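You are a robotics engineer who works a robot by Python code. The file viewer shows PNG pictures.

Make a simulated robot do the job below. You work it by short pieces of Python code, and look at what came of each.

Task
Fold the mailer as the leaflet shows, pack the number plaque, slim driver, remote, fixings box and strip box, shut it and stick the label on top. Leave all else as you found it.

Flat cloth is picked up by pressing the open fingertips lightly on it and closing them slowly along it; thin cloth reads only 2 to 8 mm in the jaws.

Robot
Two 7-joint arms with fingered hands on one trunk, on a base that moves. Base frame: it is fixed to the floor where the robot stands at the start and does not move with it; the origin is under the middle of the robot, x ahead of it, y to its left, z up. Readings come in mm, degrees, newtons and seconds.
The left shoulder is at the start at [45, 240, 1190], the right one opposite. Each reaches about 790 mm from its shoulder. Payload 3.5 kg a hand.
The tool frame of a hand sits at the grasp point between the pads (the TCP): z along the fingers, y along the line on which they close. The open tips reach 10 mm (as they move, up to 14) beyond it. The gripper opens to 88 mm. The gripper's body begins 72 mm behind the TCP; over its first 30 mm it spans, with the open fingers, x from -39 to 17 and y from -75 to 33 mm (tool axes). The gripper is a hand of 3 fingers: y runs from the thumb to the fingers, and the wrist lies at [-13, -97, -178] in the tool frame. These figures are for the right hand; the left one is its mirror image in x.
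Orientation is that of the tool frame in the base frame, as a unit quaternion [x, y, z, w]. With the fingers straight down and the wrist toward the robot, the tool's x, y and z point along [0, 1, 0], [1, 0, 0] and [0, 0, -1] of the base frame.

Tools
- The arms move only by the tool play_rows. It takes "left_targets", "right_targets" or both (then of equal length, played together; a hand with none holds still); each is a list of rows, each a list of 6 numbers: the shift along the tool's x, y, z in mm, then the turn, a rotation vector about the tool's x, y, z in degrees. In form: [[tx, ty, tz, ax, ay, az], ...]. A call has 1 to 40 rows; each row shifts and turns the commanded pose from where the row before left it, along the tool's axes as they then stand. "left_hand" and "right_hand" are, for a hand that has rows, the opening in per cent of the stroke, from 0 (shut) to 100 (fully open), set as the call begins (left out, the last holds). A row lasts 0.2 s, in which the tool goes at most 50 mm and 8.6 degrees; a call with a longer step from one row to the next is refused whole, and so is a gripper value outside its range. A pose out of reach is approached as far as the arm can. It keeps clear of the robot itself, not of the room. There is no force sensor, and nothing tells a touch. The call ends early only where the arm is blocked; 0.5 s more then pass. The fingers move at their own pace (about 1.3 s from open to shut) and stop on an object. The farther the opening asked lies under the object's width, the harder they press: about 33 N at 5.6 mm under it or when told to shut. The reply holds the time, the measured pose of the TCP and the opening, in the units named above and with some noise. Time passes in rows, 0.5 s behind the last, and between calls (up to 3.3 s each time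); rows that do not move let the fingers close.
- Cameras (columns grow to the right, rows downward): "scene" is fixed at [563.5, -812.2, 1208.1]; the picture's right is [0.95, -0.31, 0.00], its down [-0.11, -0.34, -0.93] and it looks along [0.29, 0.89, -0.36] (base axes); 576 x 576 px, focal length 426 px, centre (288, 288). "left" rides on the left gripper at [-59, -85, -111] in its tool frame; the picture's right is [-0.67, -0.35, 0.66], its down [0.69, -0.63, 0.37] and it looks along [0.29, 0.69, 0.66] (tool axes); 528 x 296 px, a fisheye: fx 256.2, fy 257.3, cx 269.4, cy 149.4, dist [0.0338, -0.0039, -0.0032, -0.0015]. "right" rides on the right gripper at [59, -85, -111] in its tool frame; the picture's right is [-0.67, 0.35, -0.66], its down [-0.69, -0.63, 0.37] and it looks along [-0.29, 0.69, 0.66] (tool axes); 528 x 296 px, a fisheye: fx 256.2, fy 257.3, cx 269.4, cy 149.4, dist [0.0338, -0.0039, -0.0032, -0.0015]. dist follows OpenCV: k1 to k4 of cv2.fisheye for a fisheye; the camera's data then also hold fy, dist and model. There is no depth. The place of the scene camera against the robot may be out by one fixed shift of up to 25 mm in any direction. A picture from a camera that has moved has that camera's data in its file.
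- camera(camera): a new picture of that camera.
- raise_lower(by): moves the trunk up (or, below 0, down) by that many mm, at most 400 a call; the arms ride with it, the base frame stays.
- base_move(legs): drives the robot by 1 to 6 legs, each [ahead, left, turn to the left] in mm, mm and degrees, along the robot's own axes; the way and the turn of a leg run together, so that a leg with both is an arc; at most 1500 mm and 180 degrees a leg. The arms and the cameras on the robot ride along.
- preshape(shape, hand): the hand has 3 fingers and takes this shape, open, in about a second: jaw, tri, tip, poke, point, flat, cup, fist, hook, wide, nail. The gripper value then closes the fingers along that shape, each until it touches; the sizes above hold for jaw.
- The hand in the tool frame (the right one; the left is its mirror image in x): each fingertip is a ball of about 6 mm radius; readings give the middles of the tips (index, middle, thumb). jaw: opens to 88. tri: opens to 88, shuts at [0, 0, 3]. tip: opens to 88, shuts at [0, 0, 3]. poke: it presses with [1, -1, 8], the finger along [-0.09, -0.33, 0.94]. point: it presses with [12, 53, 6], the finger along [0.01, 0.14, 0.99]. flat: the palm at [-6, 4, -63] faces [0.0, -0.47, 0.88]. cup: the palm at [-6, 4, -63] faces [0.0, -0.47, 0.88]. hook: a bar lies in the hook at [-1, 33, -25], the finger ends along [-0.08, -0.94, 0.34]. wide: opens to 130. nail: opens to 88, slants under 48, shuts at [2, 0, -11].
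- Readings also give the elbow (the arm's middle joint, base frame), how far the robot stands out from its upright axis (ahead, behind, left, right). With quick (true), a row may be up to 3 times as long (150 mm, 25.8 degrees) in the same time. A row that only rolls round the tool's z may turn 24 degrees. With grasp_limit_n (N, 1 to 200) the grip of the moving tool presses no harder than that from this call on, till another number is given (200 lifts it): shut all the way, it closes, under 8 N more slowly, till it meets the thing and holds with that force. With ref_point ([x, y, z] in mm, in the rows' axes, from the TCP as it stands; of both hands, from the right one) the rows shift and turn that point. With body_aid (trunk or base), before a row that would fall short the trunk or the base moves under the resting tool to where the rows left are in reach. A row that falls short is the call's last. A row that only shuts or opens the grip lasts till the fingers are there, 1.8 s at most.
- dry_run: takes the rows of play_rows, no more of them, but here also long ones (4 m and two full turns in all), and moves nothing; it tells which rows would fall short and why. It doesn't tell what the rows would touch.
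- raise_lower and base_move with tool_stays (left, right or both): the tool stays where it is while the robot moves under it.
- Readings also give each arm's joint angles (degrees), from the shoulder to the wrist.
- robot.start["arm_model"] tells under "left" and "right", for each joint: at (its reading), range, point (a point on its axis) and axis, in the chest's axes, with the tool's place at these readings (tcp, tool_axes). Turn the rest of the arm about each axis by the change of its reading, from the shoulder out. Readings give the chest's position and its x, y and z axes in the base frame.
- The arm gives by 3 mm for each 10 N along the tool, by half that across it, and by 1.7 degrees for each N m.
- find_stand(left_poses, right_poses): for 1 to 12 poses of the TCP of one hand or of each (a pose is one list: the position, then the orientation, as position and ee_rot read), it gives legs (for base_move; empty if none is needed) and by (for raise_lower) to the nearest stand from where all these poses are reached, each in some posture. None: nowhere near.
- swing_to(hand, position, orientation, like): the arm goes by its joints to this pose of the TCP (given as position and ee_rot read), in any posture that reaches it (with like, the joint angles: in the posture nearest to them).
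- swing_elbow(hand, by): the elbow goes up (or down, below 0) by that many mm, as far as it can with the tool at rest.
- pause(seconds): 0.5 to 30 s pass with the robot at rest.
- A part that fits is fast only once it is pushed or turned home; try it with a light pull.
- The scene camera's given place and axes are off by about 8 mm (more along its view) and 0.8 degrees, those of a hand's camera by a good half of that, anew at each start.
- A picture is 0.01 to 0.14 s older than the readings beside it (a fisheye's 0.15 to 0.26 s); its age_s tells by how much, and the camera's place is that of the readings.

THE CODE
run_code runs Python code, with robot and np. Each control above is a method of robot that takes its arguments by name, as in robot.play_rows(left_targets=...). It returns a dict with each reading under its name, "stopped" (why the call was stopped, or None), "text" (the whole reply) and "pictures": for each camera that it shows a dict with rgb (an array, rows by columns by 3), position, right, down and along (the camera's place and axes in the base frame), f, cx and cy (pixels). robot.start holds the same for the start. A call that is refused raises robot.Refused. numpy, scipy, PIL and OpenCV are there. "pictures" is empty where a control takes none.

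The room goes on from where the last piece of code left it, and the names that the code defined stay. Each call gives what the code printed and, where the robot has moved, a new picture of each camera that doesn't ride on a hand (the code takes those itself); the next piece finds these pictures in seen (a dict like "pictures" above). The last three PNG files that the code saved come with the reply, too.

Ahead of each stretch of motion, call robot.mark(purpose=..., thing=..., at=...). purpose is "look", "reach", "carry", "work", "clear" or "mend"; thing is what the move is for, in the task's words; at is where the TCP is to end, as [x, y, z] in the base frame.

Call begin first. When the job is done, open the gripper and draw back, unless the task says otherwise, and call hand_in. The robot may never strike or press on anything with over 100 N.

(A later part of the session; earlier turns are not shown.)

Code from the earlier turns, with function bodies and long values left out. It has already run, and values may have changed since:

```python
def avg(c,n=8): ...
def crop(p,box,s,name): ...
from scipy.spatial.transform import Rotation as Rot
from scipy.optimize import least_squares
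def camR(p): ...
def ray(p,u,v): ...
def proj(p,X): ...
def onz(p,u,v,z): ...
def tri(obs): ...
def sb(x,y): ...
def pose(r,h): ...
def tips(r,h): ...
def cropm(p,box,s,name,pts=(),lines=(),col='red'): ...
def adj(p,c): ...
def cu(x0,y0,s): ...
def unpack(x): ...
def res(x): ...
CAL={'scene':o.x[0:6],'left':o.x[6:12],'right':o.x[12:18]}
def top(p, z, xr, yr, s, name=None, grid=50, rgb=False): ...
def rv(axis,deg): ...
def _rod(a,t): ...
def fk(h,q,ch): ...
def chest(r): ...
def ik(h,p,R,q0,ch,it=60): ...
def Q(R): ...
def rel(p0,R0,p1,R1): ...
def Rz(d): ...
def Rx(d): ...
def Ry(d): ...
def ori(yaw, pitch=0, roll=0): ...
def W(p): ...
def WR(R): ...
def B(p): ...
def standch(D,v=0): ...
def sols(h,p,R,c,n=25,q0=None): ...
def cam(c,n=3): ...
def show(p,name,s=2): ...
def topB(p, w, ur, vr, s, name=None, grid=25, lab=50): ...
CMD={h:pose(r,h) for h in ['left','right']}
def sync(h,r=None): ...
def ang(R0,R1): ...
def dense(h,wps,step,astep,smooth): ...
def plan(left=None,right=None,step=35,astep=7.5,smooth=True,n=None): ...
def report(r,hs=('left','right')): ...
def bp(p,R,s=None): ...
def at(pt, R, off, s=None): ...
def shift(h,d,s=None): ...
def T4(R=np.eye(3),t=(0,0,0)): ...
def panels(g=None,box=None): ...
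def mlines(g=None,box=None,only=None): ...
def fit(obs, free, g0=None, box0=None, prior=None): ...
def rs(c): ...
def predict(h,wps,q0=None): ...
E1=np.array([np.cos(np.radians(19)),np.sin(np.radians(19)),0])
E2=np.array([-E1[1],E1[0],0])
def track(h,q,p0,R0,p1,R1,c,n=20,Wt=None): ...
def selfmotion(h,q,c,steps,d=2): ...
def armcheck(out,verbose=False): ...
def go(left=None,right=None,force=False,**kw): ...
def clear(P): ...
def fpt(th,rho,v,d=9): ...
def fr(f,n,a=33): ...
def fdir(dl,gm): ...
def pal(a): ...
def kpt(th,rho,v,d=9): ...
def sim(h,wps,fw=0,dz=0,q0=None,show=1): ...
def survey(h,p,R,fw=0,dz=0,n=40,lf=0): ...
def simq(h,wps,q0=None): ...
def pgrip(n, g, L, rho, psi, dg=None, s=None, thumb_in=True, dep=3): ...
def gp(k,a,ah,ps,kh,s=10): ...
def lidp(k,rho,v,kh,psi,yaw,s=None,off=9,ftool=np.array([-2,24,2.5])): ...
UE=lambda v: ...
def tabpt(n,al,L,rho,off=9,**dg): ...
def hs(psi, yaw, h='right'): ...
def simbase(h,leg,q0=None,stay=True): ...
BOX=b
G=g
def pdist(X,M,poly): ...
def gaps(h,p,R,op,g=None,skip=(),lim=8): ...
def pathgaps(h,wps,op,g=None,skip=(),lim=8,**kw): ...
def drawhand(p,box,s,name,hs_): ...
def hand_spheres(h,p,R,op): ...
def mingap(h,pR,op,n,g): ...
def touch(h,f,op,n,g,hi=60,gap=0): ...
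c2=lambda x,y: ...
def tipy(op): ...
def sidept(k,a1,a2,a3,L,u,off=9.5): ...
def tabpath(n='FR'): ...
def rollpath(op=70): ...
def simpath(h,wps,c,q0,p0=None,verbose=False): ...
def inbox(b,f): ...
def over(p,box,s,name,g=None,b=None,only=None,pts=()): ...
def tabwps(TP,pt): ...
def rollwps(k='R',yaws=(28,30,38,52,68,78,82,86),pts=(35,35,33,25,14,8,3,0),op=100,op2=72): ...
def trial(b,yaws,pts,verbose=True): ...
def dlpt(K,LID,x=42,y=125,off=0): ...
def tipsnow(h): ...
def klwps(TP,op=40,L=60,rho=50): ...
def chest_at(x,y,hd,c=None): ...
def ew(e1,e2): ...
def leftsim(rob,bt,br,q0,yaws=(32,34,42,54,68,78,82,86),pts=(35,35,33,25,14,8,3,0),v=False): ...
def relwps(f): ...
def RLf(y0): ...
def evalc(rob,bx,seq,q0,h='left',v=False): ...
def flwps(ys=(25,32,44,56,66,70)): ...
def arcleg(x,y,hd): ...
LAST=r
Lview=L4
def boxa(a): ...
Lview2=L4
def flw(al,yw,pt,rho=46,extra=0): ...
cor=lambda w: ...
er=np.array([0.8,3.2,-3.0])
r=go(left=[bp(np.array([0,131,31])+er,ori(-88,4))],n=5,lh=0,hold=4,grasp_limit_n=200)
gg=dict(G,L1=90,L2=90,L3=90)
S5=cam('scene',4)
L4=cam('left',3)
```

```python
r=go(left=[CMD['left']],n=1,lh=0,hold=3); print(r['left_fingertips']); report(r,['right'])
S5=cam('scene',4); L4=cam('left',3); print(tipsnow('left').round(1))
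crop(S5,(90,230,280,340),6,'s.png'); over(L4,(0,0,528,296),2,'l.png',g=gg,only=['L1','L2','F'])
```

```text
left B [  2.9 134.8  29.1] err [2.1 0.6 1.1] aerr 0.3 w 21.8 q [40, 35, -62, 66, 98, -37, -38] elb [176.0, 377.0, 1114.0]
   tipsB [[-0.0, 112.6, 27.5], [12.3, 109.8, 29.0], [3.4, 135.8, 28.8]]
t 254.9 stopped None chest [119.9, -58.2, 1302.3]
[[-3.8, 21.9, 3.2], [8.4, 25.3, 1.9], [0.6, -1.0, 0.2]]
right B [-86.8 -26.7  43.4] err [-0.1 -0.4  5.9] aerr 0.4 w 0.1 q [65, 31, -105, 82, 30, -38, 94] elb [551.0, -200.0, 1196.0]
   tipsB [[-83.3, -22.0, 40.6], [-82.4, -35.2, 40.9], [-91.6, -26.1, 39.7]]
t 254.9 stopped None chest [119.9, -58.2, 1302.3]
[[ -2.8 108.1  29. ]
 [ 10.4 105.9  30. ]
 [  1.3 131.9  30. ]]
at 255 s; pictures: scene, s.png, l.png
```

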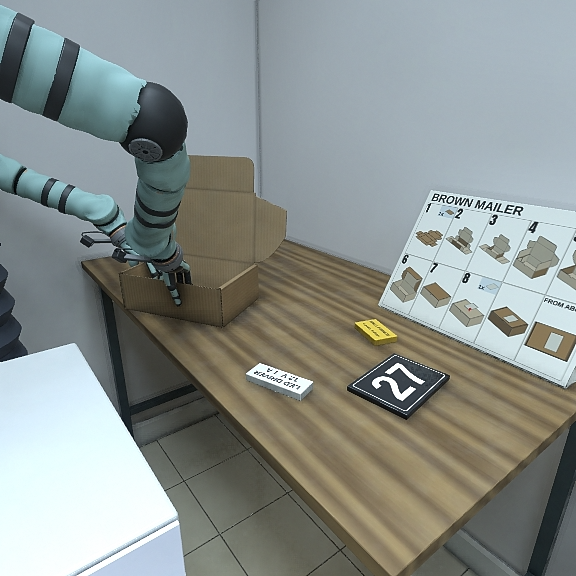

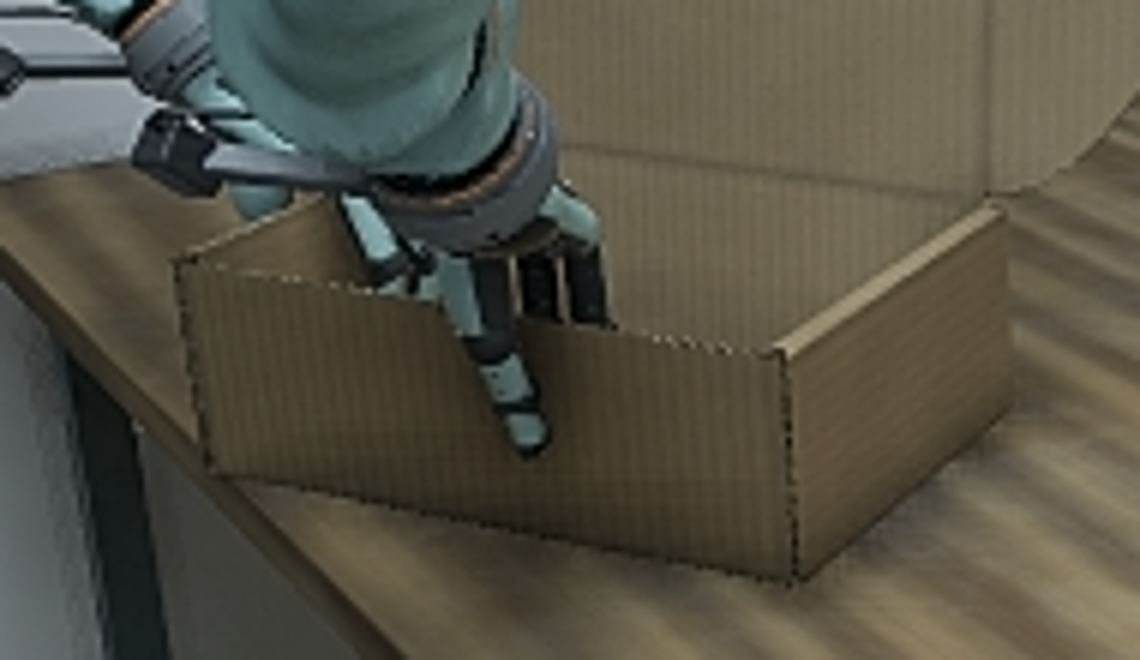

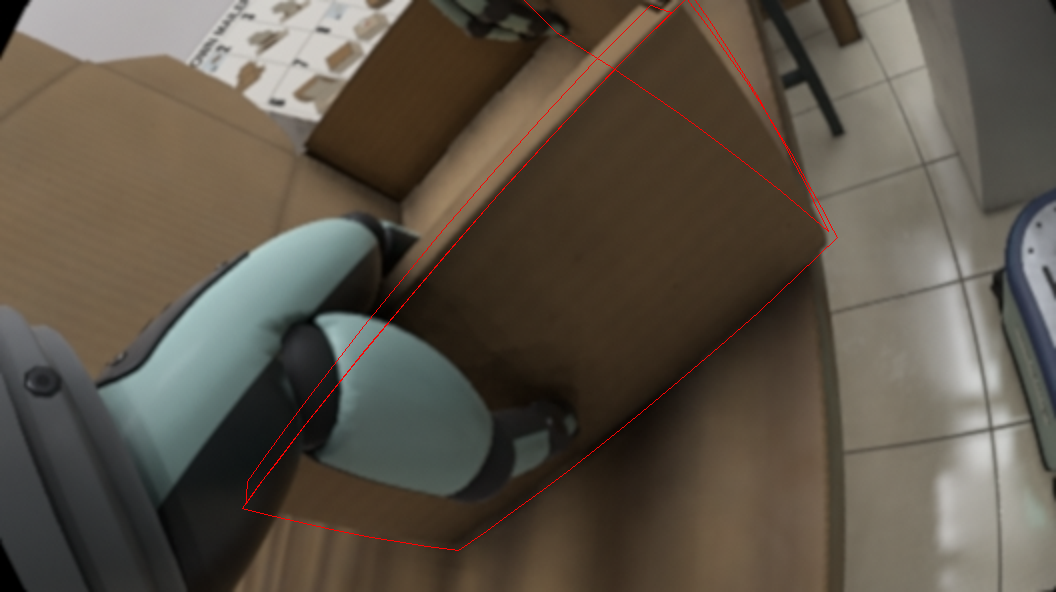

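```python
r=go(left=[shift('left',[0,-6,0])],n=3,lh=0,hold=4); print(r['left_fingertips']); report(r,['right'])
S5=cam('scene',4); L4=cam('left',3); print(tipsnow('left').round(1))
crop(S5,(90,230,280,340),6,'s.png'); over(L4,(0,0,528,296),2,'l.png',g=gg,only=['L1','L2','F'])
```

```text
left B [  4.6 132.8  28.5] err [3.8 4.6 0.5] aerr 0.3 w 11.0 q [40, 34, -62, 66, 98, -37, -38] elb [181.0, 377.0, 1115.0]
   tipsB [[1.2, 115.4, 27.2], [14.3, 112.7, 26.9], [6.8, 130.5, 27.1]]
t 256.5 stopped None chest [119.8, -58.1, 1302.3]
[[-4.1, 17.1, 2.4], [8.9, 20.2, 3.0], [2.1, 2.2, 1.6]]
right B [-87.9 -29.9  44.8] err [-1.1 -3.6  7.3] aerr 0.7 w 0.1 q [65, 31, -105, 82, 30, -38, 94] elb [554.0, -198.0, 1194.0]
   tipsB [[-84.4, -25.2, 42.0], [-83.4, -38.9, 42.7], [-92.6, -29.2, 41.1]]
t 256.5 stopped None chest [119.8, -58.1, 1302.3]
[[ -2.8 108.1  30. ]
 [  9.6 105.3  30. ]
 [  2.3 122.5  30. ]]
at 257 s; pictures: scene, s.png, l.png
```

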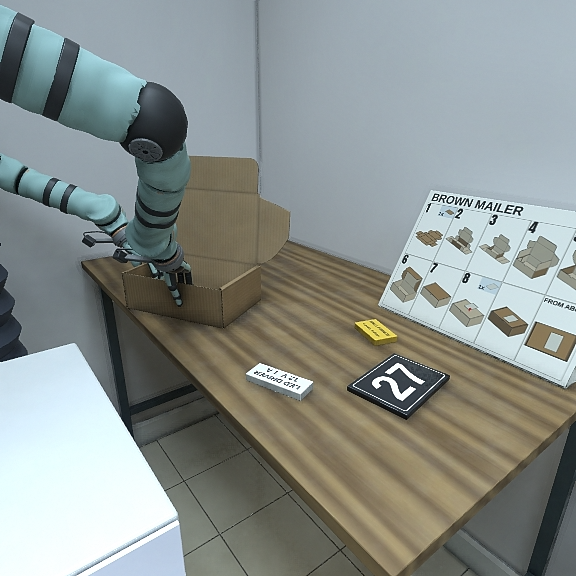

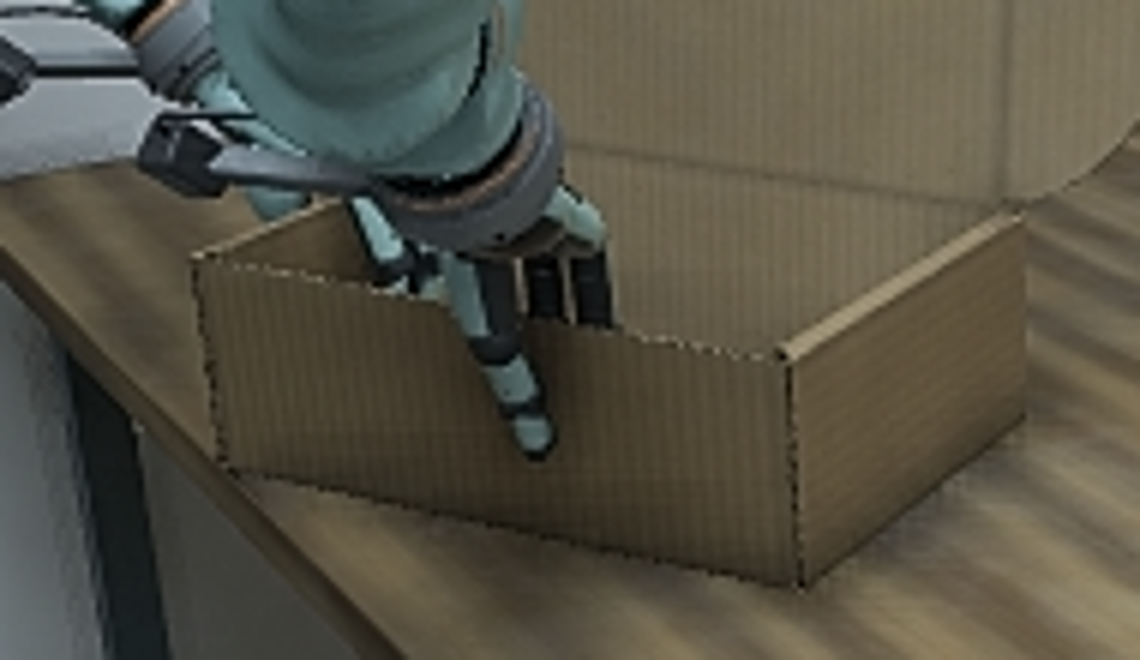

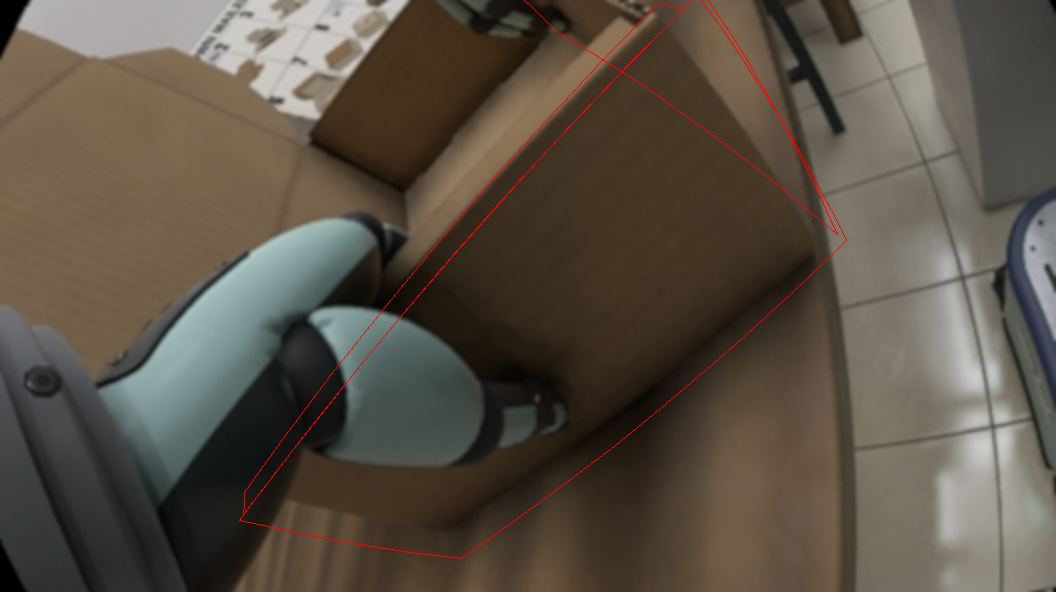

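```python
r=go(left=[shift('left',[2.5,11,0])],n=3,lh=0); print(r['left_fingertips']); report(r,['right'])
```

```text
left B [  5.2 134.1  29.1] err [ 1.9 -5.1  1.1] aerr 0.2 w 12.4 q [39, 35, -62, 66, 99, -37, -39] elb [172.0, 379.0, 1116.0]
   tipsB [[3.8, 114.6, 26.7], [14.5, 112.8, 28.7], [7.9, 128.4, 29.9]]
t 257.4 stopped None chest [121.4, -60.2, 1302.4]
[[-2.1, 19.3, 3.7], [8.6, 21.6, 1.8], [2.5, 5.8, -0.4]]
right B [-88.1 -30.   44.7] err [-1.4 -3.8  7.2] aerr 0.4 w 0.1 q [65, 31, -105, 82, 30, -39, 94] elb [554.0, -198.0, 1194.0]
   tipsB [[-84.6, -25.3, 41.9], [-83.6, -39.1, 42.5], [-92.9, -29.4, 41.0]]
t 257.4 stopped None chest [121.4, -60.2, 1302.4]
at 257 s; pictures: scene
```

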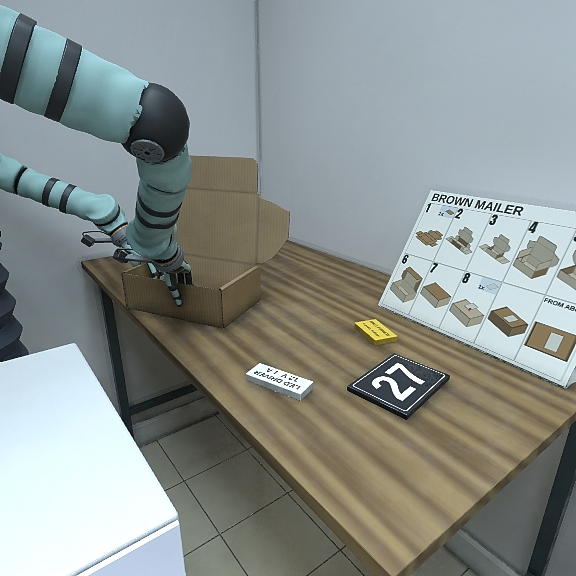

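```python
r=go(left=[shift('left',[0,0,-11])],n=4,lh=0,hold=1,grasp_limit_n=8); print(r['left_fingertips']); report(r,['right'])
S5=cam('scene',4); L4=cam('left',3)
crop(S5,(90,230,280,340),6,'s.png'); show(L4,'l.png')
```

```text
left B [  2.9 134.   26. ] err [-0.4 -5.2  9. ] aerr 0.5 w 9.6 q [39, 34, -61, 64, 100, -38, -42] elb [175.0, 375.0, 1112.0]
   tipsB [[-0.2, 112.9, 24.5], [12.6, 109.9, 24.6], [2.5, 132.3, 24.0]]
t 258.8 stopped None chest [119.7, -60.9, 1303.1]
[[-3.8, 20.8, 3.1], [8.9, 24.3, 3.3], [-0.4, 1.6, 2.1]]
right B [-88.1 -29.6  44.7] err [-1.3 -3.4  7.2] aerr 0.4 w 0.1 q [65, 30, -105, 82, 30, -38, 94] elb [550.0, -198.0, 1195.0]
   tipsB [[-83.6, -24.5, 42.3], [-83.5, -38.7, 42.5], [-92.8, -29.0, 41.0]]
t 258.8 stopped None chest [119.7, -60.9, 1303.1]
at 259 s; pictures: scene, s.png, l.png
```

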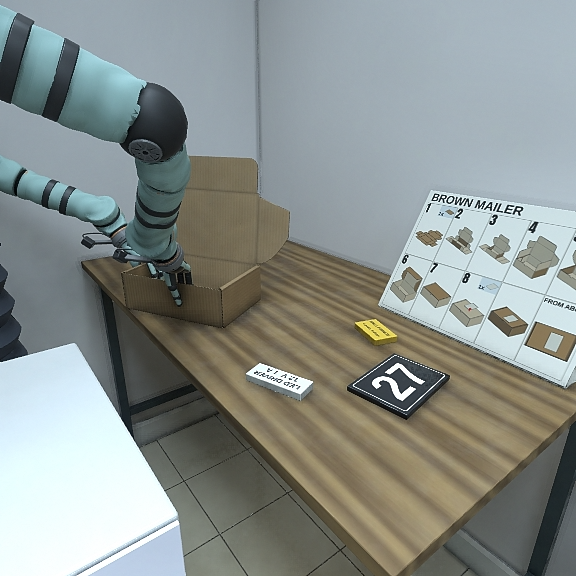

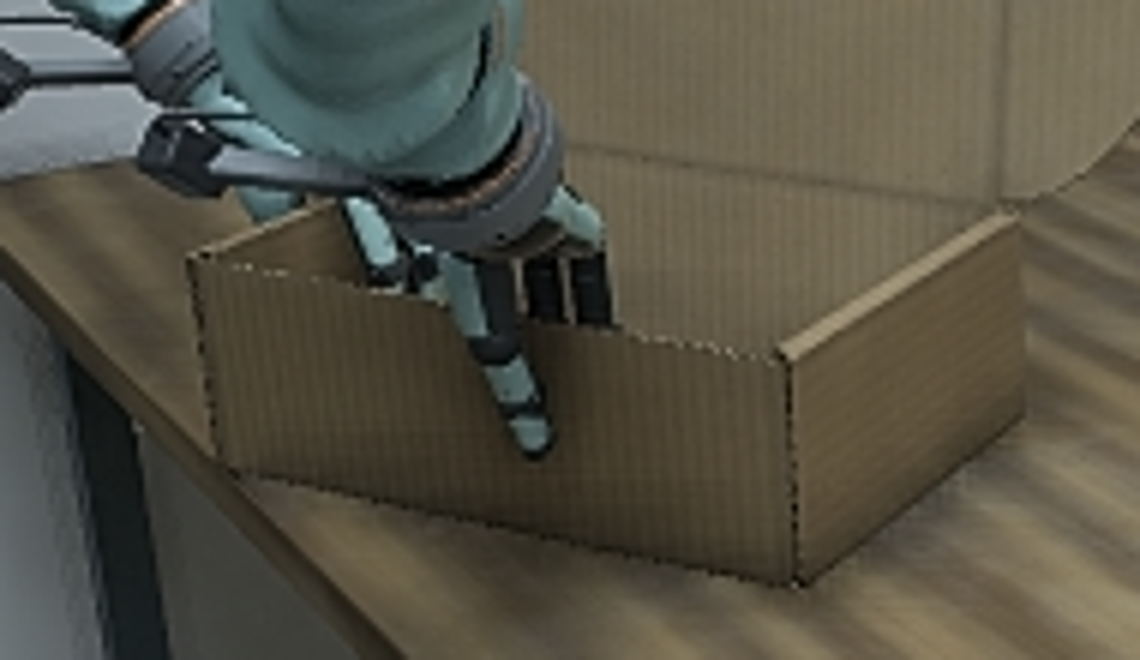

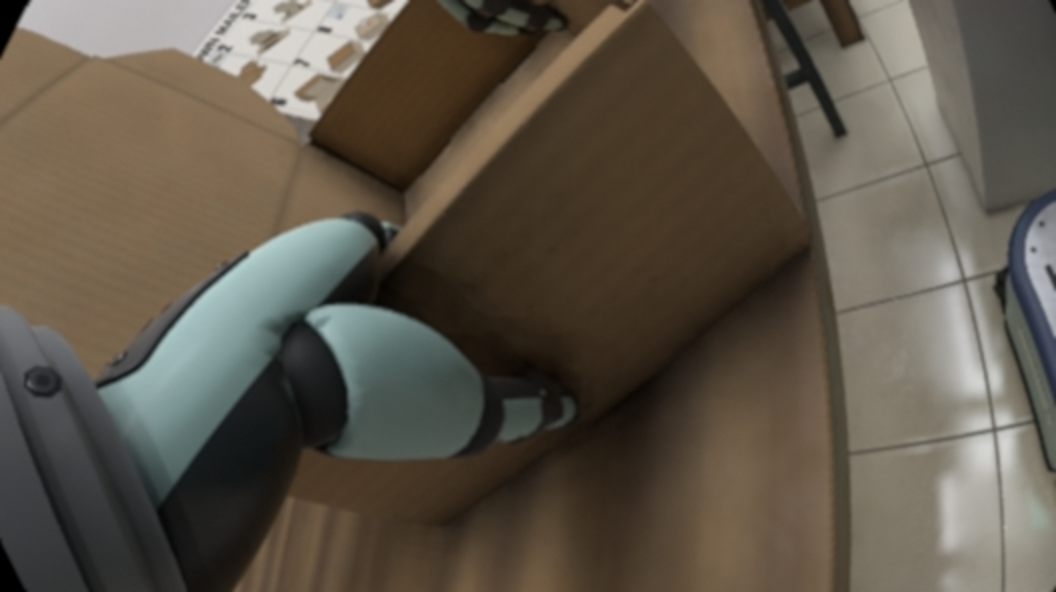

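```python
r=go(left=[shift('left',[0,0,-2.5])],n=2,lh=0,hold=1); print(r['left_fingertips'])
r=go(left=[shift('left',[0,0,1],0.4),shift('left',[0,-8,14],7),shift('left',[-2,-26,75],25)],lh=55,grasp_limit_n=200); print(r['left_fingertips']); report(r,['right'])
S5=cam('scene',4); L4=cam('left',3); R4=cam('right',3)
crop(S5,(90,230,280,340),6,'s.png'); show(L4,'l.png'); show(R4,'r.png')
```

```text
left B [  2.7 134.2  25.9] err [-0.6 -5.  11.4] aerr 0.5 w 8.9 q [39, 34, -61, 64, 100, -38, -42] elb [175.0, 374.0, 1111.0]
   tipsB [[-0.3, 113.1, 24.4], [13.7, 112.8, 25.8], [2.9, 130.4, 23.9]]
t 259.5 stopped None chest [119.5, -61.3, 1303.1]
[[-3.8, 20.8, 3.1], [10.2, 21.7, 1.7], [0.0, 3.6, 2.3]]
left B [  0.4 108.5  93. ] err [-0.9 -4.7  3.5] aerr 0.2 w 49.1 q [45, 39, -64, 78, 92, -40, -21] elb [186.0, 401.0, 1147.0]
   tipsB [[-3.5, 77.2, 91.3], [11.8, 77.9, 91.2], [-0.0, 139.3, 88.0]]
t 266.6 stopped None chest [122.7, -60.2, 1302.2]
[[-5.0, 31.0, 4.0], [10.3, 30.8, 4.1], [0.6, -31.0, 2.7]]
right B [-88.  -29.5  44.7] err [-1.3 -3.2  7.2] aerr 0.4 w 0.1 q [65, 31, -105, 82, 30, -38, 94] elb [552.0, -196.0, 1191.0]
   tipsB [[-83.6, -24.4, 42.3], [-83.5, -38.5, 42.5], [-92.8, -28.8, 41.0]]
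t 266.6 stopped None chest [122.7, -60.2, 1302.2]
at 267 s; pictures: scene, s.png, l.png, r.png
```

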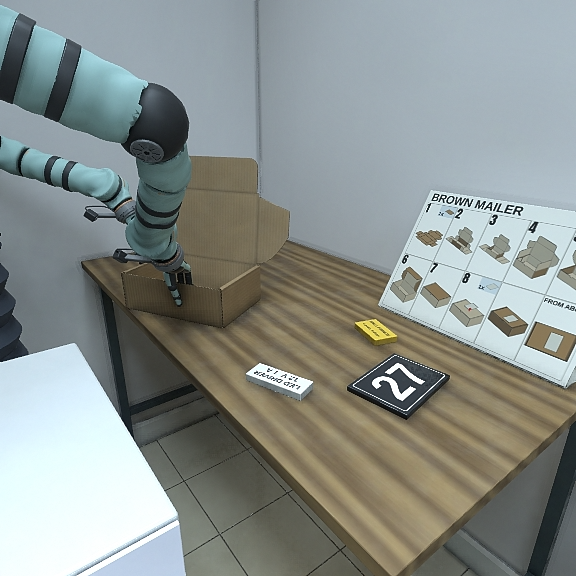

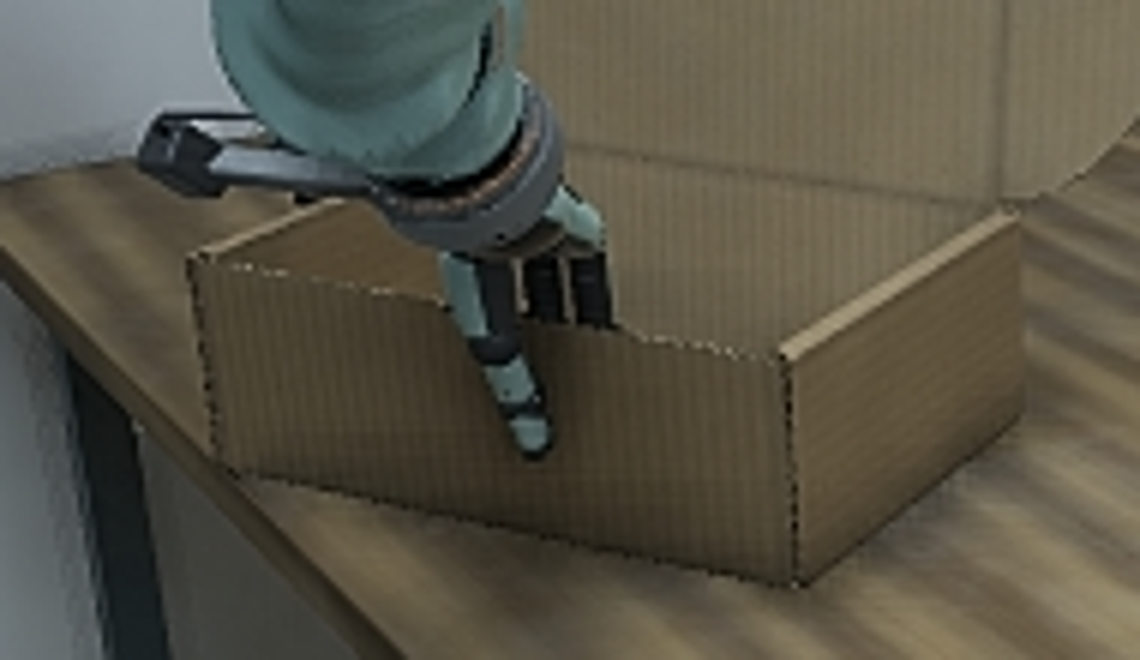

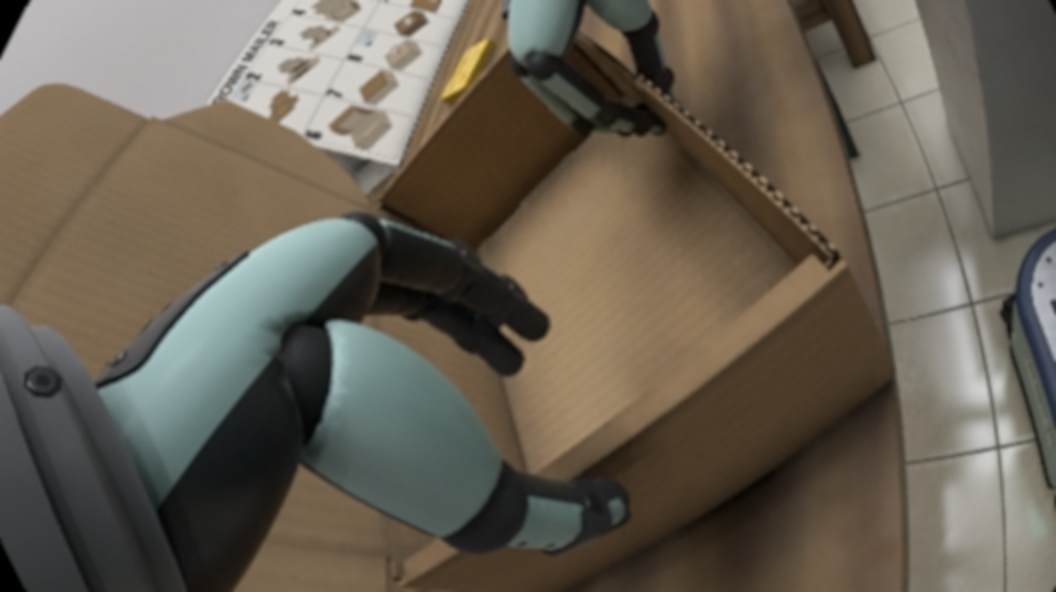

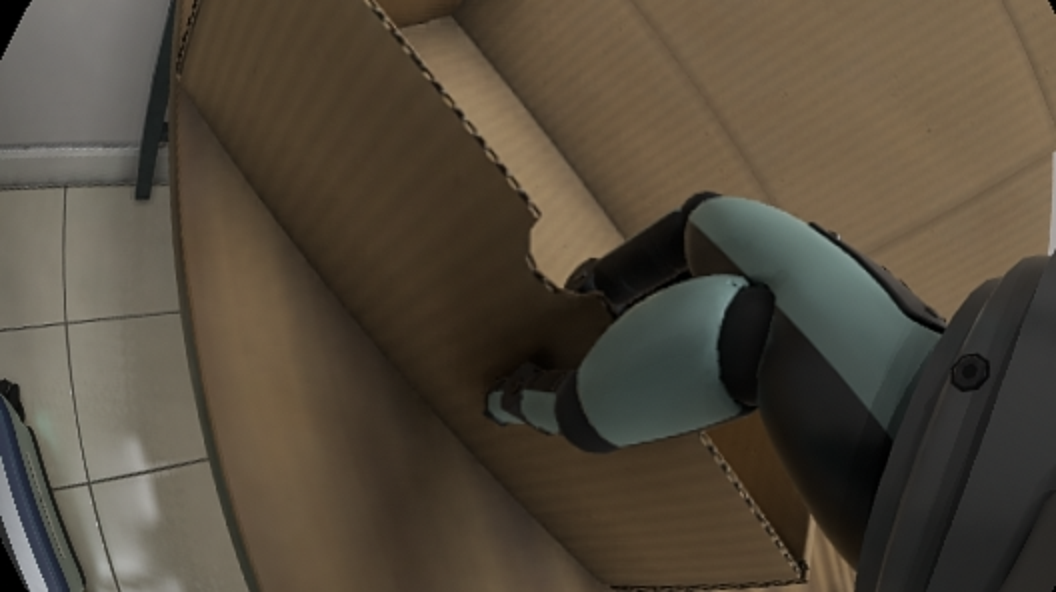

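```python
c=cu(90,230,6)
S5=cam('scene',8)
obs=[(S5,'base',(-89,-134),*c(797,586)),(S5,'base',(88,-135),*c(1024,412)),(S5,'base',(-89,134),*c(217,462)),(S5,'F',5,*c(785,358)),(S5,'F',1,*c(196,258)),(S5,'LID',(0,-122),*c(998,203)),
(R4,'F',2,*c2(538,216)),(R4,'base',(86,126),*c2(452,16)),(L4,'base',(-89,135),*c2(893,380)),(L4,'LID',(167.5,-122),*c2(152,120))]
g,b=fit(obs,['x','y','a','F','K','LID'],dict(G,L1=90,L2=90,L3=90,KL=90,FL=90,R1=89),dict(o=BOX['o'],a=48.)); BOX.update(b); G.update(g)
crop(S5,(230,300,470,430),5,'s.png'); crop(Lview2,(30,0,270,160),5,'l.png'); crop(Lview,(200,20,340,120),8,'l2.png')
print(BOX['o']@E1,BOX['o']@E2)
```

```text
res [0.9, 0.4, 0.1, 0.4, -0.0, 0.8, -1.9, 0.8, -1.5, 0.7, 0.6, 0.6, 1.2, 0.1, 0.6, -0.3, 0.9, 0.7, -1.6, -0.6]
{'F': np.float64(86.3), 'K': np.float64(84.3), 'LID': np.float64(2.8)} [621.5 192.4 782. ] 49.24 {}
650.2716589649804 -20.43727102085884
at 267 s; pictures: s.png, l.png, l2.png
```

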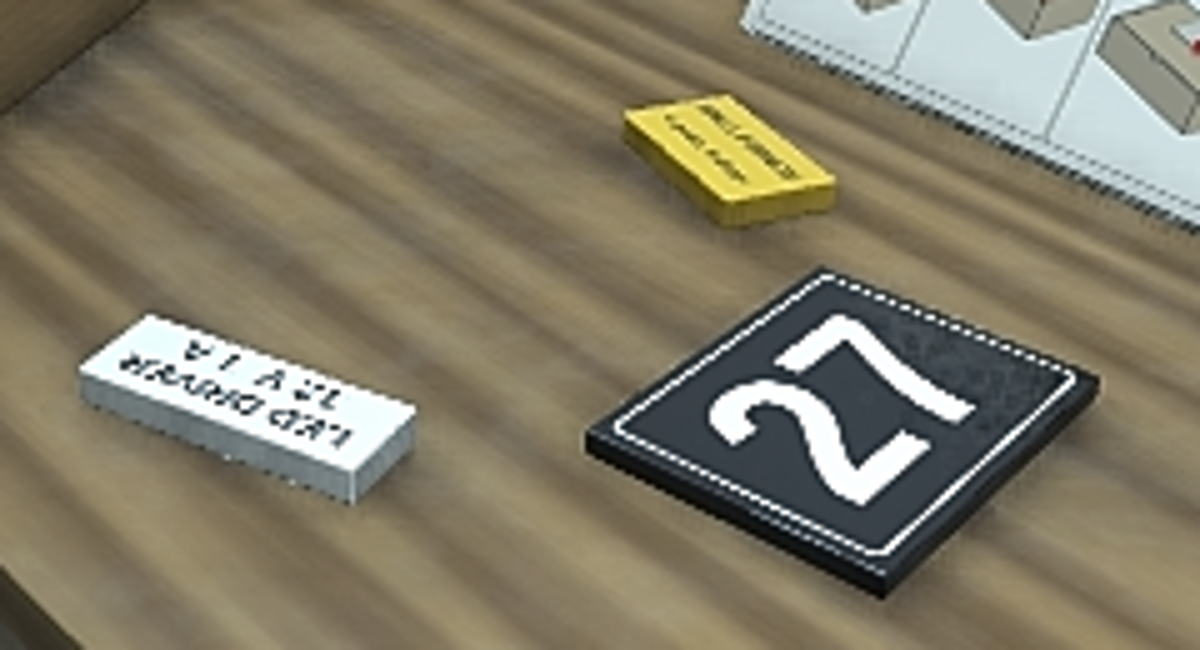

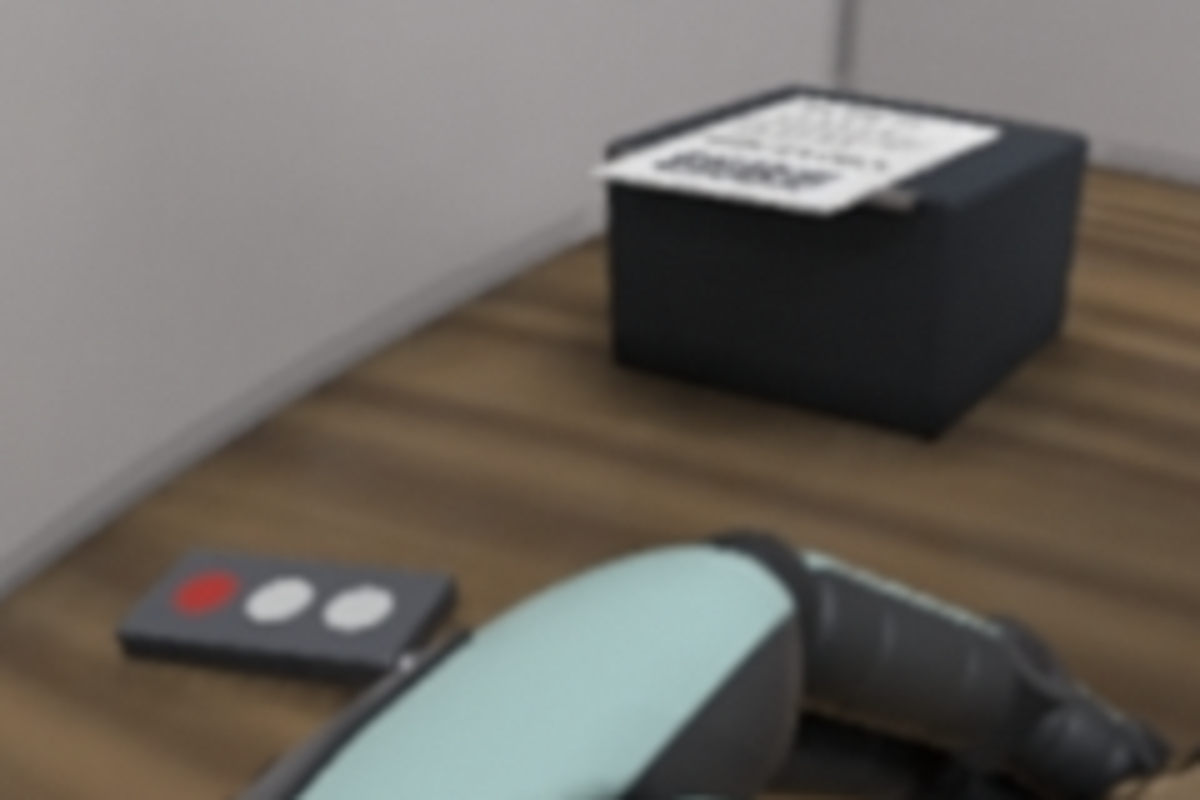

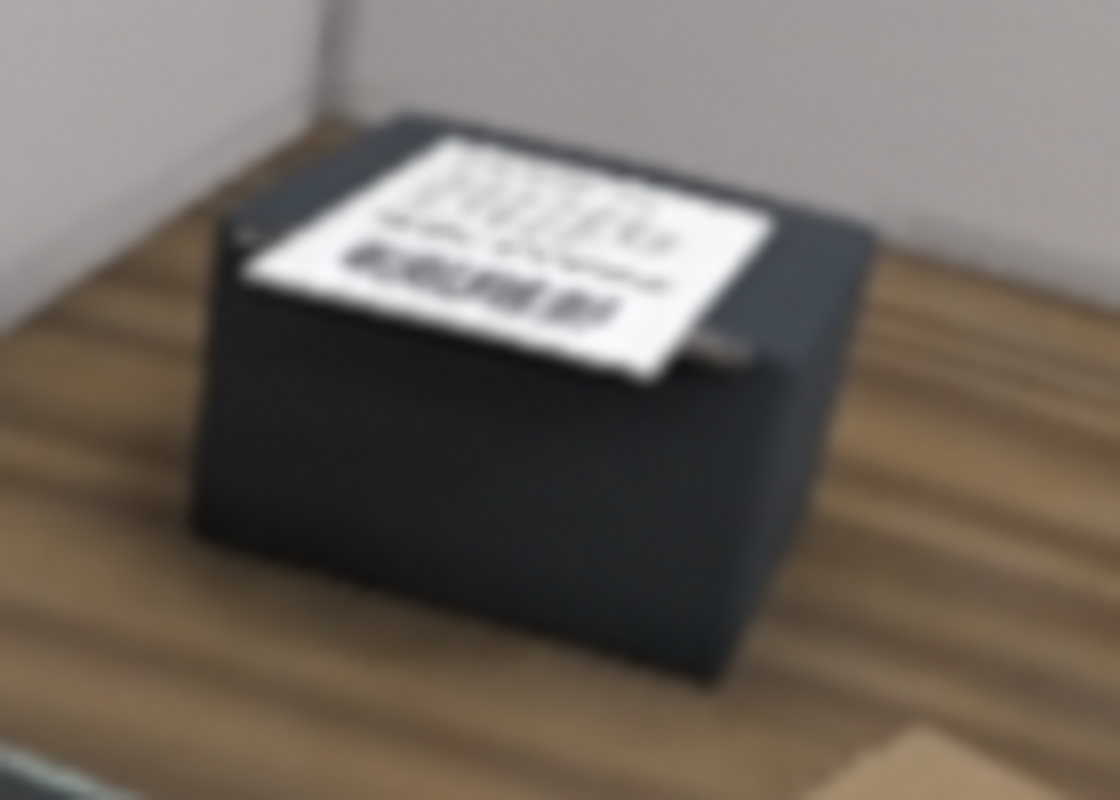

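```python
TZ=779.5
def cub(x,sx,sy,top_): return np.r_[x[:2]+(Rz(x[2])@[sx*x[3]/2,sy*x[4]/2,0])[:2],(x[6] if len(x)>6 else TZ)+(x[5] if top_ else 0)]
def fitcub(obs,x0,w=None):
    x0=np.array(x0,float); w=np.full(len(x0),1e-3) if w is None else np.array(w,float)
    f=lambda x:np.r_[np.concatenate([proj(p,cub(x,sx,sy,t))-[u,v] for p,sx,sy,t,u,v in obs]),(x-x0)*w]
    o=least_squares(f,x0); print(o.x.round(1).tolist(),'res',o.fun[:2*len(obs)].round(1).tolist()); return o.x
def cublines(x): 
    C=[(1,1),(1,-1),(-1,-1),(-1,1)]; o=[]
    for i in range(4):
        for t in (0,1): o.append((cub(x,*C[i],t),cub(x,*C[(i+1)%4],t)))
        o.append((cub(x,*C[i],0),cub(x,*C[i],1)))
    return o
c=cu(230,300,5); IT={}
# x axis = long side
IT['plaque']=fitcub([(S5,1,1,1,*c(821,266)),(S5,1,-1,1,*c(1102,378)),(S5,-1,-1,1,*c(883,578)),(S5,-1,1,1,*c(586,429)),(S5,-1,-1,0,*c(883,599)),(S5,-1,1,0,*c(586,451)),(S5,1,-1,0,*c(1099,396))],[916,-261,29,150,108,10])
IT['driver']=fitcub([(S5,-1,1,1,*c(149,314)),(S5,1,1,1,*c(417,405)),(S5,1,-1,1,*c(352,473)),(S5,-1,-1,1,*c(79,370)),(S5,1,-1,0,*c(353,504)),(S5,-1,-1,0,*c(83,402)),(S5,1,1,0,*c(415,444))],[720,-198,-48,110,44,13])
IT['fix']=fitcub([(S5,-1,1,1,*c(729,94)),(S5,1,1,1,*c(838,180)),(S5,1,-1,1,*c(725,200)),(S5,-1,-1,1,*c(623,111)),(S5,1,-1,0,*c(725,228)),(S5,-1,-1,0,*c(624,138)),(S5,1,1,0,*c(836,206))],[966,-85,-90,85,53,12])
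c5=cu(30,0,5); c8=cu(100,230,8)
IT['remote']=fitcub([(Lview2,1,1,1,*c5(190,549)),(Lview2,-1,1,1,*c5(455,569)),(Lview2,1,-1,1,*c5(116,632)),(Lview2,1,-1,0,*c5(124,655)),(Lview2,-1,1,0,*c5(458,598))][:0]+[(Lview2,-1,1,1,*c5(190,549)),(Lview2,1,1,1,*c5(455,569)),(Lview2,-1,-1,1,*c5(116,632)),(Lview2,-1,-1,0,*c5(124,655)),(Lview2,1,1,0,*c5(458,598))],[500,620,-60,70,38,8])
S0=adj(robot.start['pictures']['scene'],CAL['scene'])
crop(Lview2,(0,0,1,1),1,'x.png'); crop(S0,(120,215,280,275),8,'s0.png'); crop(S5,(230,300,470,430),5,'x.png')
```

```text
[914.5, -258.9, 28.6, 150.5, 109.8, 7.8] res [0.2, 0.1, -0.0, -0.1, 0.4, -0.1, 0.0, 0.3, -0.2, -0.0, -0.2, -0.2, -0.1, 0.2]
[719.0, -197.3, -49.9, 108.7, 41.7, 13.5] res [0.3, 0.2, -0.1, 0.5, 0.2, -0.6, 0.1, -0.2, -0.1, 0.3, -0.4, 0.1, 0.1, -0.4]
[965.4, -80.4, -87.9, 85.3, 52.1, 12.5] res [0.0, 0.1, 0.1, -0.1, 0.3, -0.1, 0.2, 0.1, -0.2, -0.1, -0.3, -0.1, -0.1, 0.2]
[505.1, 614.5, -56.7, 78.9, 35.2, 7.4] res [0.1, 0.2, -0.2, 0.2, -0.2, -0.4, 0.0, 0.2, 0.2, -0.3]
at 267 s; pictures: s0.png, x.png
```

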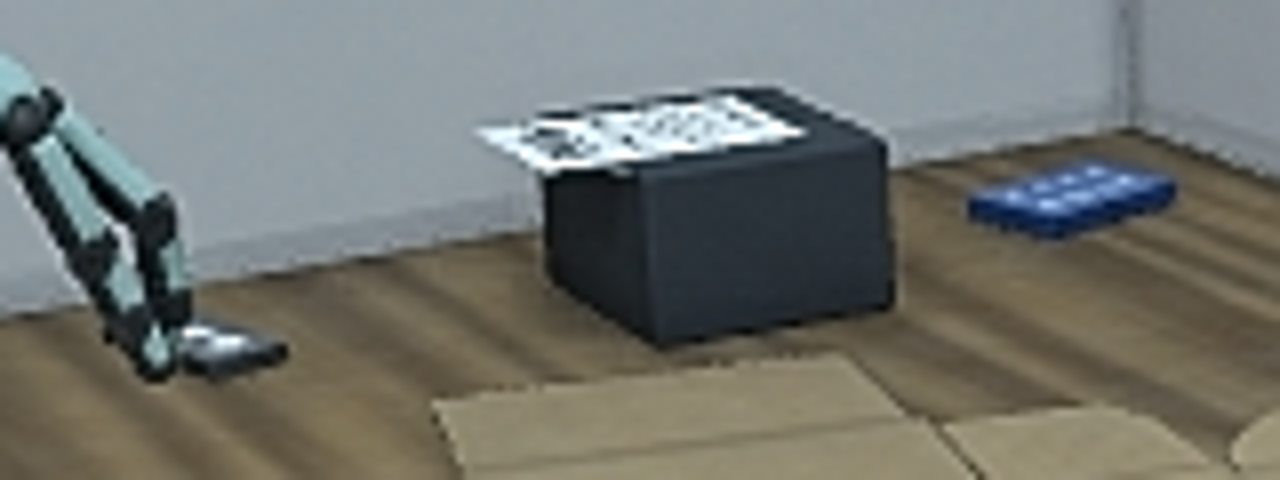

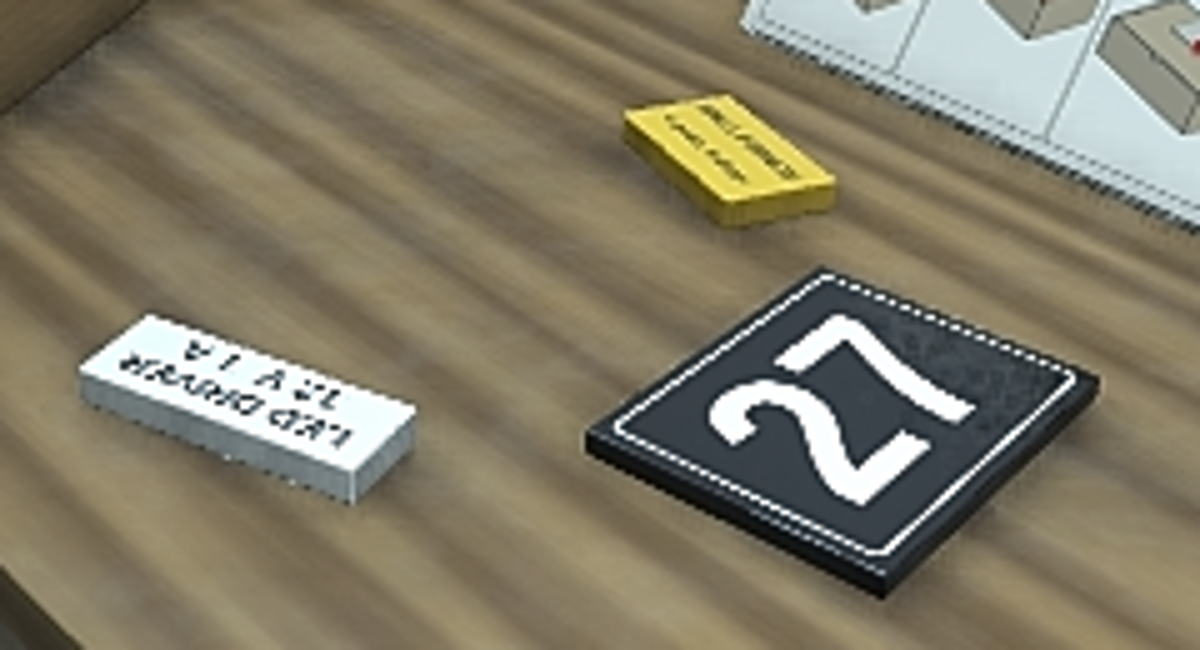

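```python
c=cu(120,215,8)
IT['strip']=fitcub([(S0,-1,1,1,*c(968,195)),(S0,1,1,1,*c(1098,160)),(S0,1,-1,1,*c(1178,178)),(S0,-1,-1,1,*c(1050,217)),(S0,-1,-1,0,*c(1052,240)),(S0,-1,1,0,*c(970,218)),(S0,1,-1,0,*c(1178,200))],[930,720,35,90,55,12])
l8=cu(200,20,8)
BL=fitcub([(S0,-1,-1,0,*c(659,346)),(S0,1,-1,0,*c(895,308)),(S0,-1,1,0,*c(547,278)),(S0,1,-1,1,*c(888,138)),(S0,-1,-1,1,*c(645,168)),(S0,1,1,1,*c(768,84)),
(Lview2,-1,-1,0,*c5(936,439)),(Lview2,-1,1,0,*c5(615,360)),(Lview2,1,-1,1,*c5(1088,136)),(Lview2,-1,1,1,*c5(606,147)),(Lview2,1,1,1,*c5(793,84)),
(Lview,-1,-1,0,*l8(713,688)),(Lview,-1,1,0,*l8(192,535)),(Lview,1,-1,1,*l8(876,228)),(Lview,-1,1,1,*l8(220,212)),(Lview,1,1,1,*l8(408,110))],[715,640,19,110,125,70])
for a,b_,c_ in (((473,132),(590,172),(240,272)),((540,176),(828,214),(652,383)),((810,131),(1003,130),(777,214)),((735,95),(798,96),(448,137))):
    print(tri([(S0,*c(*a)),(Lview2,*c5(*b_)),(Lview,*l8(*c_))]))
```

```text
[899.7, 729.1, 33.2, 87.4, 52.1, 10.9] res [0.1, 0.1, -0.1, 0.1, 0.1, 0.0, 0.1, -0.2, -0.1, -0.2, -0.1, 0.1, 0.1, 0.1]
[720.1, 629.0, 15.3, 106.6, 116.6, 73.5] res [-0.3, 0.9, -0.1, 0.7, 0.7, 0.9, -0.2, 0.6, -0.1, 1.1, 0.3, 0.6, 0.6, 0.7, 1.0, 1.2, 0.8, -0.2, 1.3, -0.7, 0.4, 0.4, -0.9, -0.1, -1.1, 0.4, -0.8, -0.6, -0.9, -0.4, -1.0, -0.1]
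(array([623.8, 640.4, 855.5]), [array([-0. ,  0.3]), array([ 0.3, -0.1]), array([-0.3, -0.6])])
(array([643.6, 566. , 854.1]), [array([-0.1,  0.1]), array([0.9, 0.3]), array([-0.6, -0.7])])
(array([756.8, 599.2, 856.2]), [array([-0.1,  0.3]), array([ 1.3, -0.5]), array([-1. , -0.2])])
(array([736.7, 674.2, 856. ]), [array([-0.1,  0.3]), array([ 1.2, -0.2]), array([-0.9, -0.5])])
at 267 s; pictures: none, as the robot has not moved
```

```python
LAB=np.array([[623.8,640.4,855.5],[643.6,566.,855.5],[756.8,599.2,855.5],[736.7,674.2,855.5]])
def P7(p,R): return [float(x) for x in np.r_[p,Rot.from_matrix(R).as_quat()]]
for nm,h,p,R in (('strip33','left',[900,729,775],ori(33)),('strip123','left',[900,729,788],ori(123)),('plaque-61','right',[914,-259,775],ori(-61)),('plaque119','right',[914,-259,775],ori(119)),('plaque119L','left',[914,-259,775],ori(-61)),('fix','right',[965,-80,788],ori(2)),('remote','left',[505,614,788],ori(33))):
    print(nm,robot.find_stand(**{h+'_poses':[P7(p,R)]})['text'])
show(seen['scene'],'s.png',1.5) if 'scene' in seen else None
```

```text
strip33 legs: [[225.0, 150.0, 0.0], [0.0, 0.0, -30.0]]
by: -300.0
strip123 legs: [[300.0, 225.0, 0.0], [0.0, 0.0, -60.0]]
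by: -300.0
plaque-61 legs: [[75.0, -75.0, 0.0]]
by: -200.0
plaque119 legs: [[150.0, -75.0, 0.0]]
by: -300.0
plaque119L legs: [[150.0, 0.0, 0.0], [0.0, 0.0, -60.0]]
by: -300.0
fix legs: [[75.0, 0.0, 0.0]]
by: -300.0
remote legs: []
by: -300.0
at 267 s; pictures: scene, s.png
```

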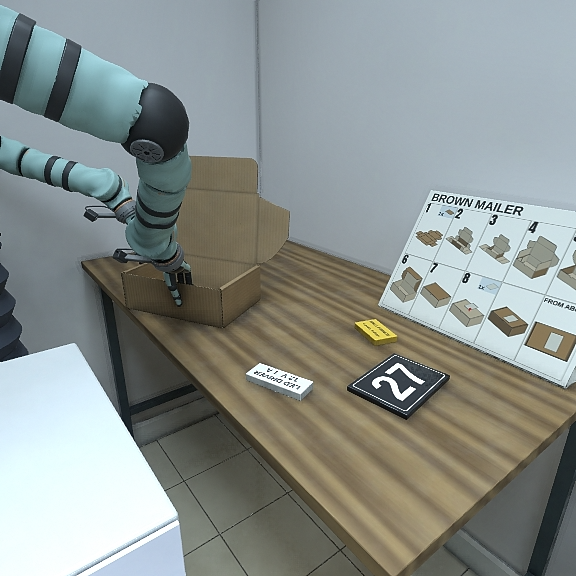

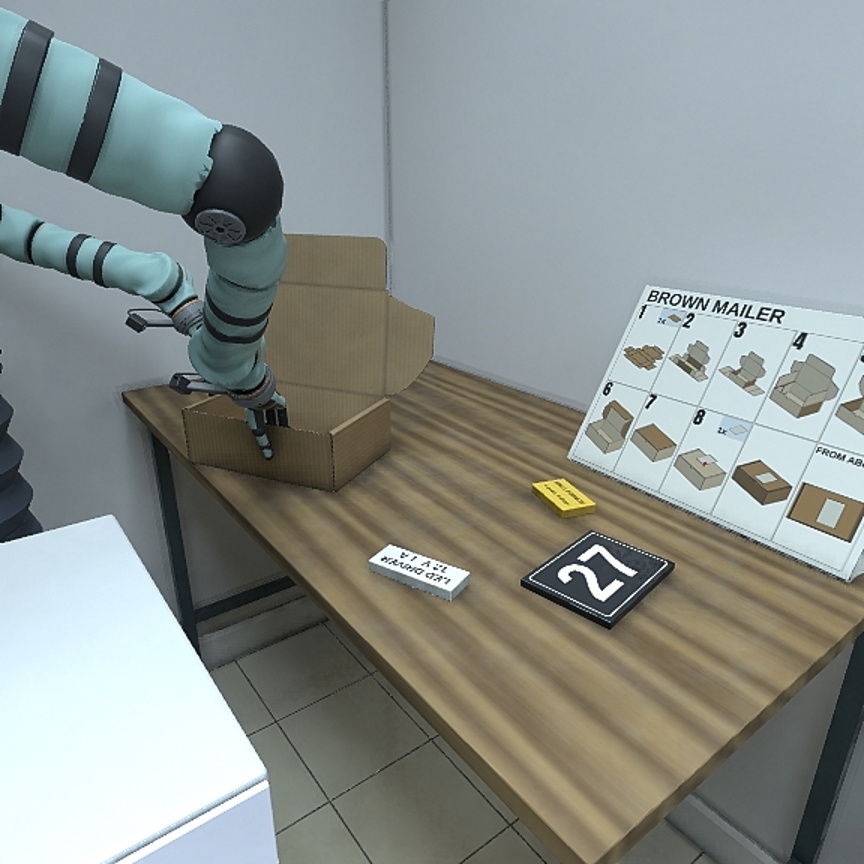

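```python
def dpt(n,D,x,y,off,**dg):
    M=panels(dict(G,**{n:D},**dg))[n][0]; sg=-1 if n=='DL' else 1
    return B((M@np.r_[x,sg*y,-off,1])[:3])
def dwps(n,seq,op=45,x=54,y=66):
    h='left' if n=='DL' else 'right'; s=1 if h=='right' else -1; o=[]
    for D,psi,yw,K,LID in seq:
        f=lambda of: at(dpt(n,D,x,y,of,K=K,LID=LID),hs(psi,yw,h),[-2*s,tipy(op),2.5]); g={n:D,'K':K,'LID':LID}
        w=f(touch(h,f,op,n,g,hi=16)); o.append(w); print(D,B(w[0]).round(),gaps(h,*w,op,g,lim=14))
    return o
DS=[(-8,22,0,84.5,2.5),(25,22,0,87,4),(55,22,4,88,4),(85,22,6,87,3),(112,22,6,85,2),(138,22,4,84.5,0)]
wp=dwps('DL',DS)
sync('left')
tr=[shift('left',[0,14,22]),bp([30,225,140],hs(55,40,'left')),bp(B(wp[0][0])+[4,48,6],hs(24,0,'left'))]
pathgaps('left',tr+wp[:1],45,lim=8)
_=simpath('left',tr+wp,chest(LAST),LAST['left_joint angles'],CMD['left'],True)
```

```text
-8 [ 90. 176. 155.] ['DL:middle3 -0']
25 [ 51. 177. 156.] ['DL:index3 -0']
55 [ 24. 165. 155.] ['DL:index3 -1']
85 [ 13. 142. 156.] ['DL:index3 -1']
112 [ 19. 116. 159.] ['DL:index3 -0']
138 [ 32.  93. 160.] ['DL:index2 -1']
0 [ -8. 116.  93.] ['L1:thumb3 -1', 'L2:thumb3 -0']
20 [ 90. 176. 155.] ['DL:index3 6']
   [ 45.  44. -64.  83.  92. -42. -18.] [ 173.  413. 1158.] [749. 624. 171.] 0.0
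   [ 35.  57. -55.  83. 116. -34.   4.] [  92.  444. 1171.] [771. 637. 115.] 0.0
   [ 19.  47. -37.  80. 125.  -6.   3.] [  58.  403. 1106.] [785. 736. 115.] 0.0
   [ 23.  42. -41.  77. 123.  -2.   2.] [  87.  389. 1093.] [760. 698. 143.] 0.0
   [ 21.  47. -48.  87. 123.   8.   1.] [  65.  402. 1105.] [760. 673. 146.] 0.0
   [ 20.  47. -48.  90. 122.   6.   1.] [  60.  400. 1102.] [781. 660. 146.] 0.0
   [ 23.  46. -53.  90. 123.   9.  -0.] [  76.  402. 1105.] [778. 641. 147.] 0.0
   [ 29.  45. -58.  88. 125.  12.  -2.] [ 103.  402. 1110.] [771. 626. 150.] 0.0
   [ 33.  42. -62.  84. 128.  16.  -3.] [ 130.  397. 1113.] [758. 611. 159.] 0.0
at 267 s; pictures: none, as the robot has not moved
```

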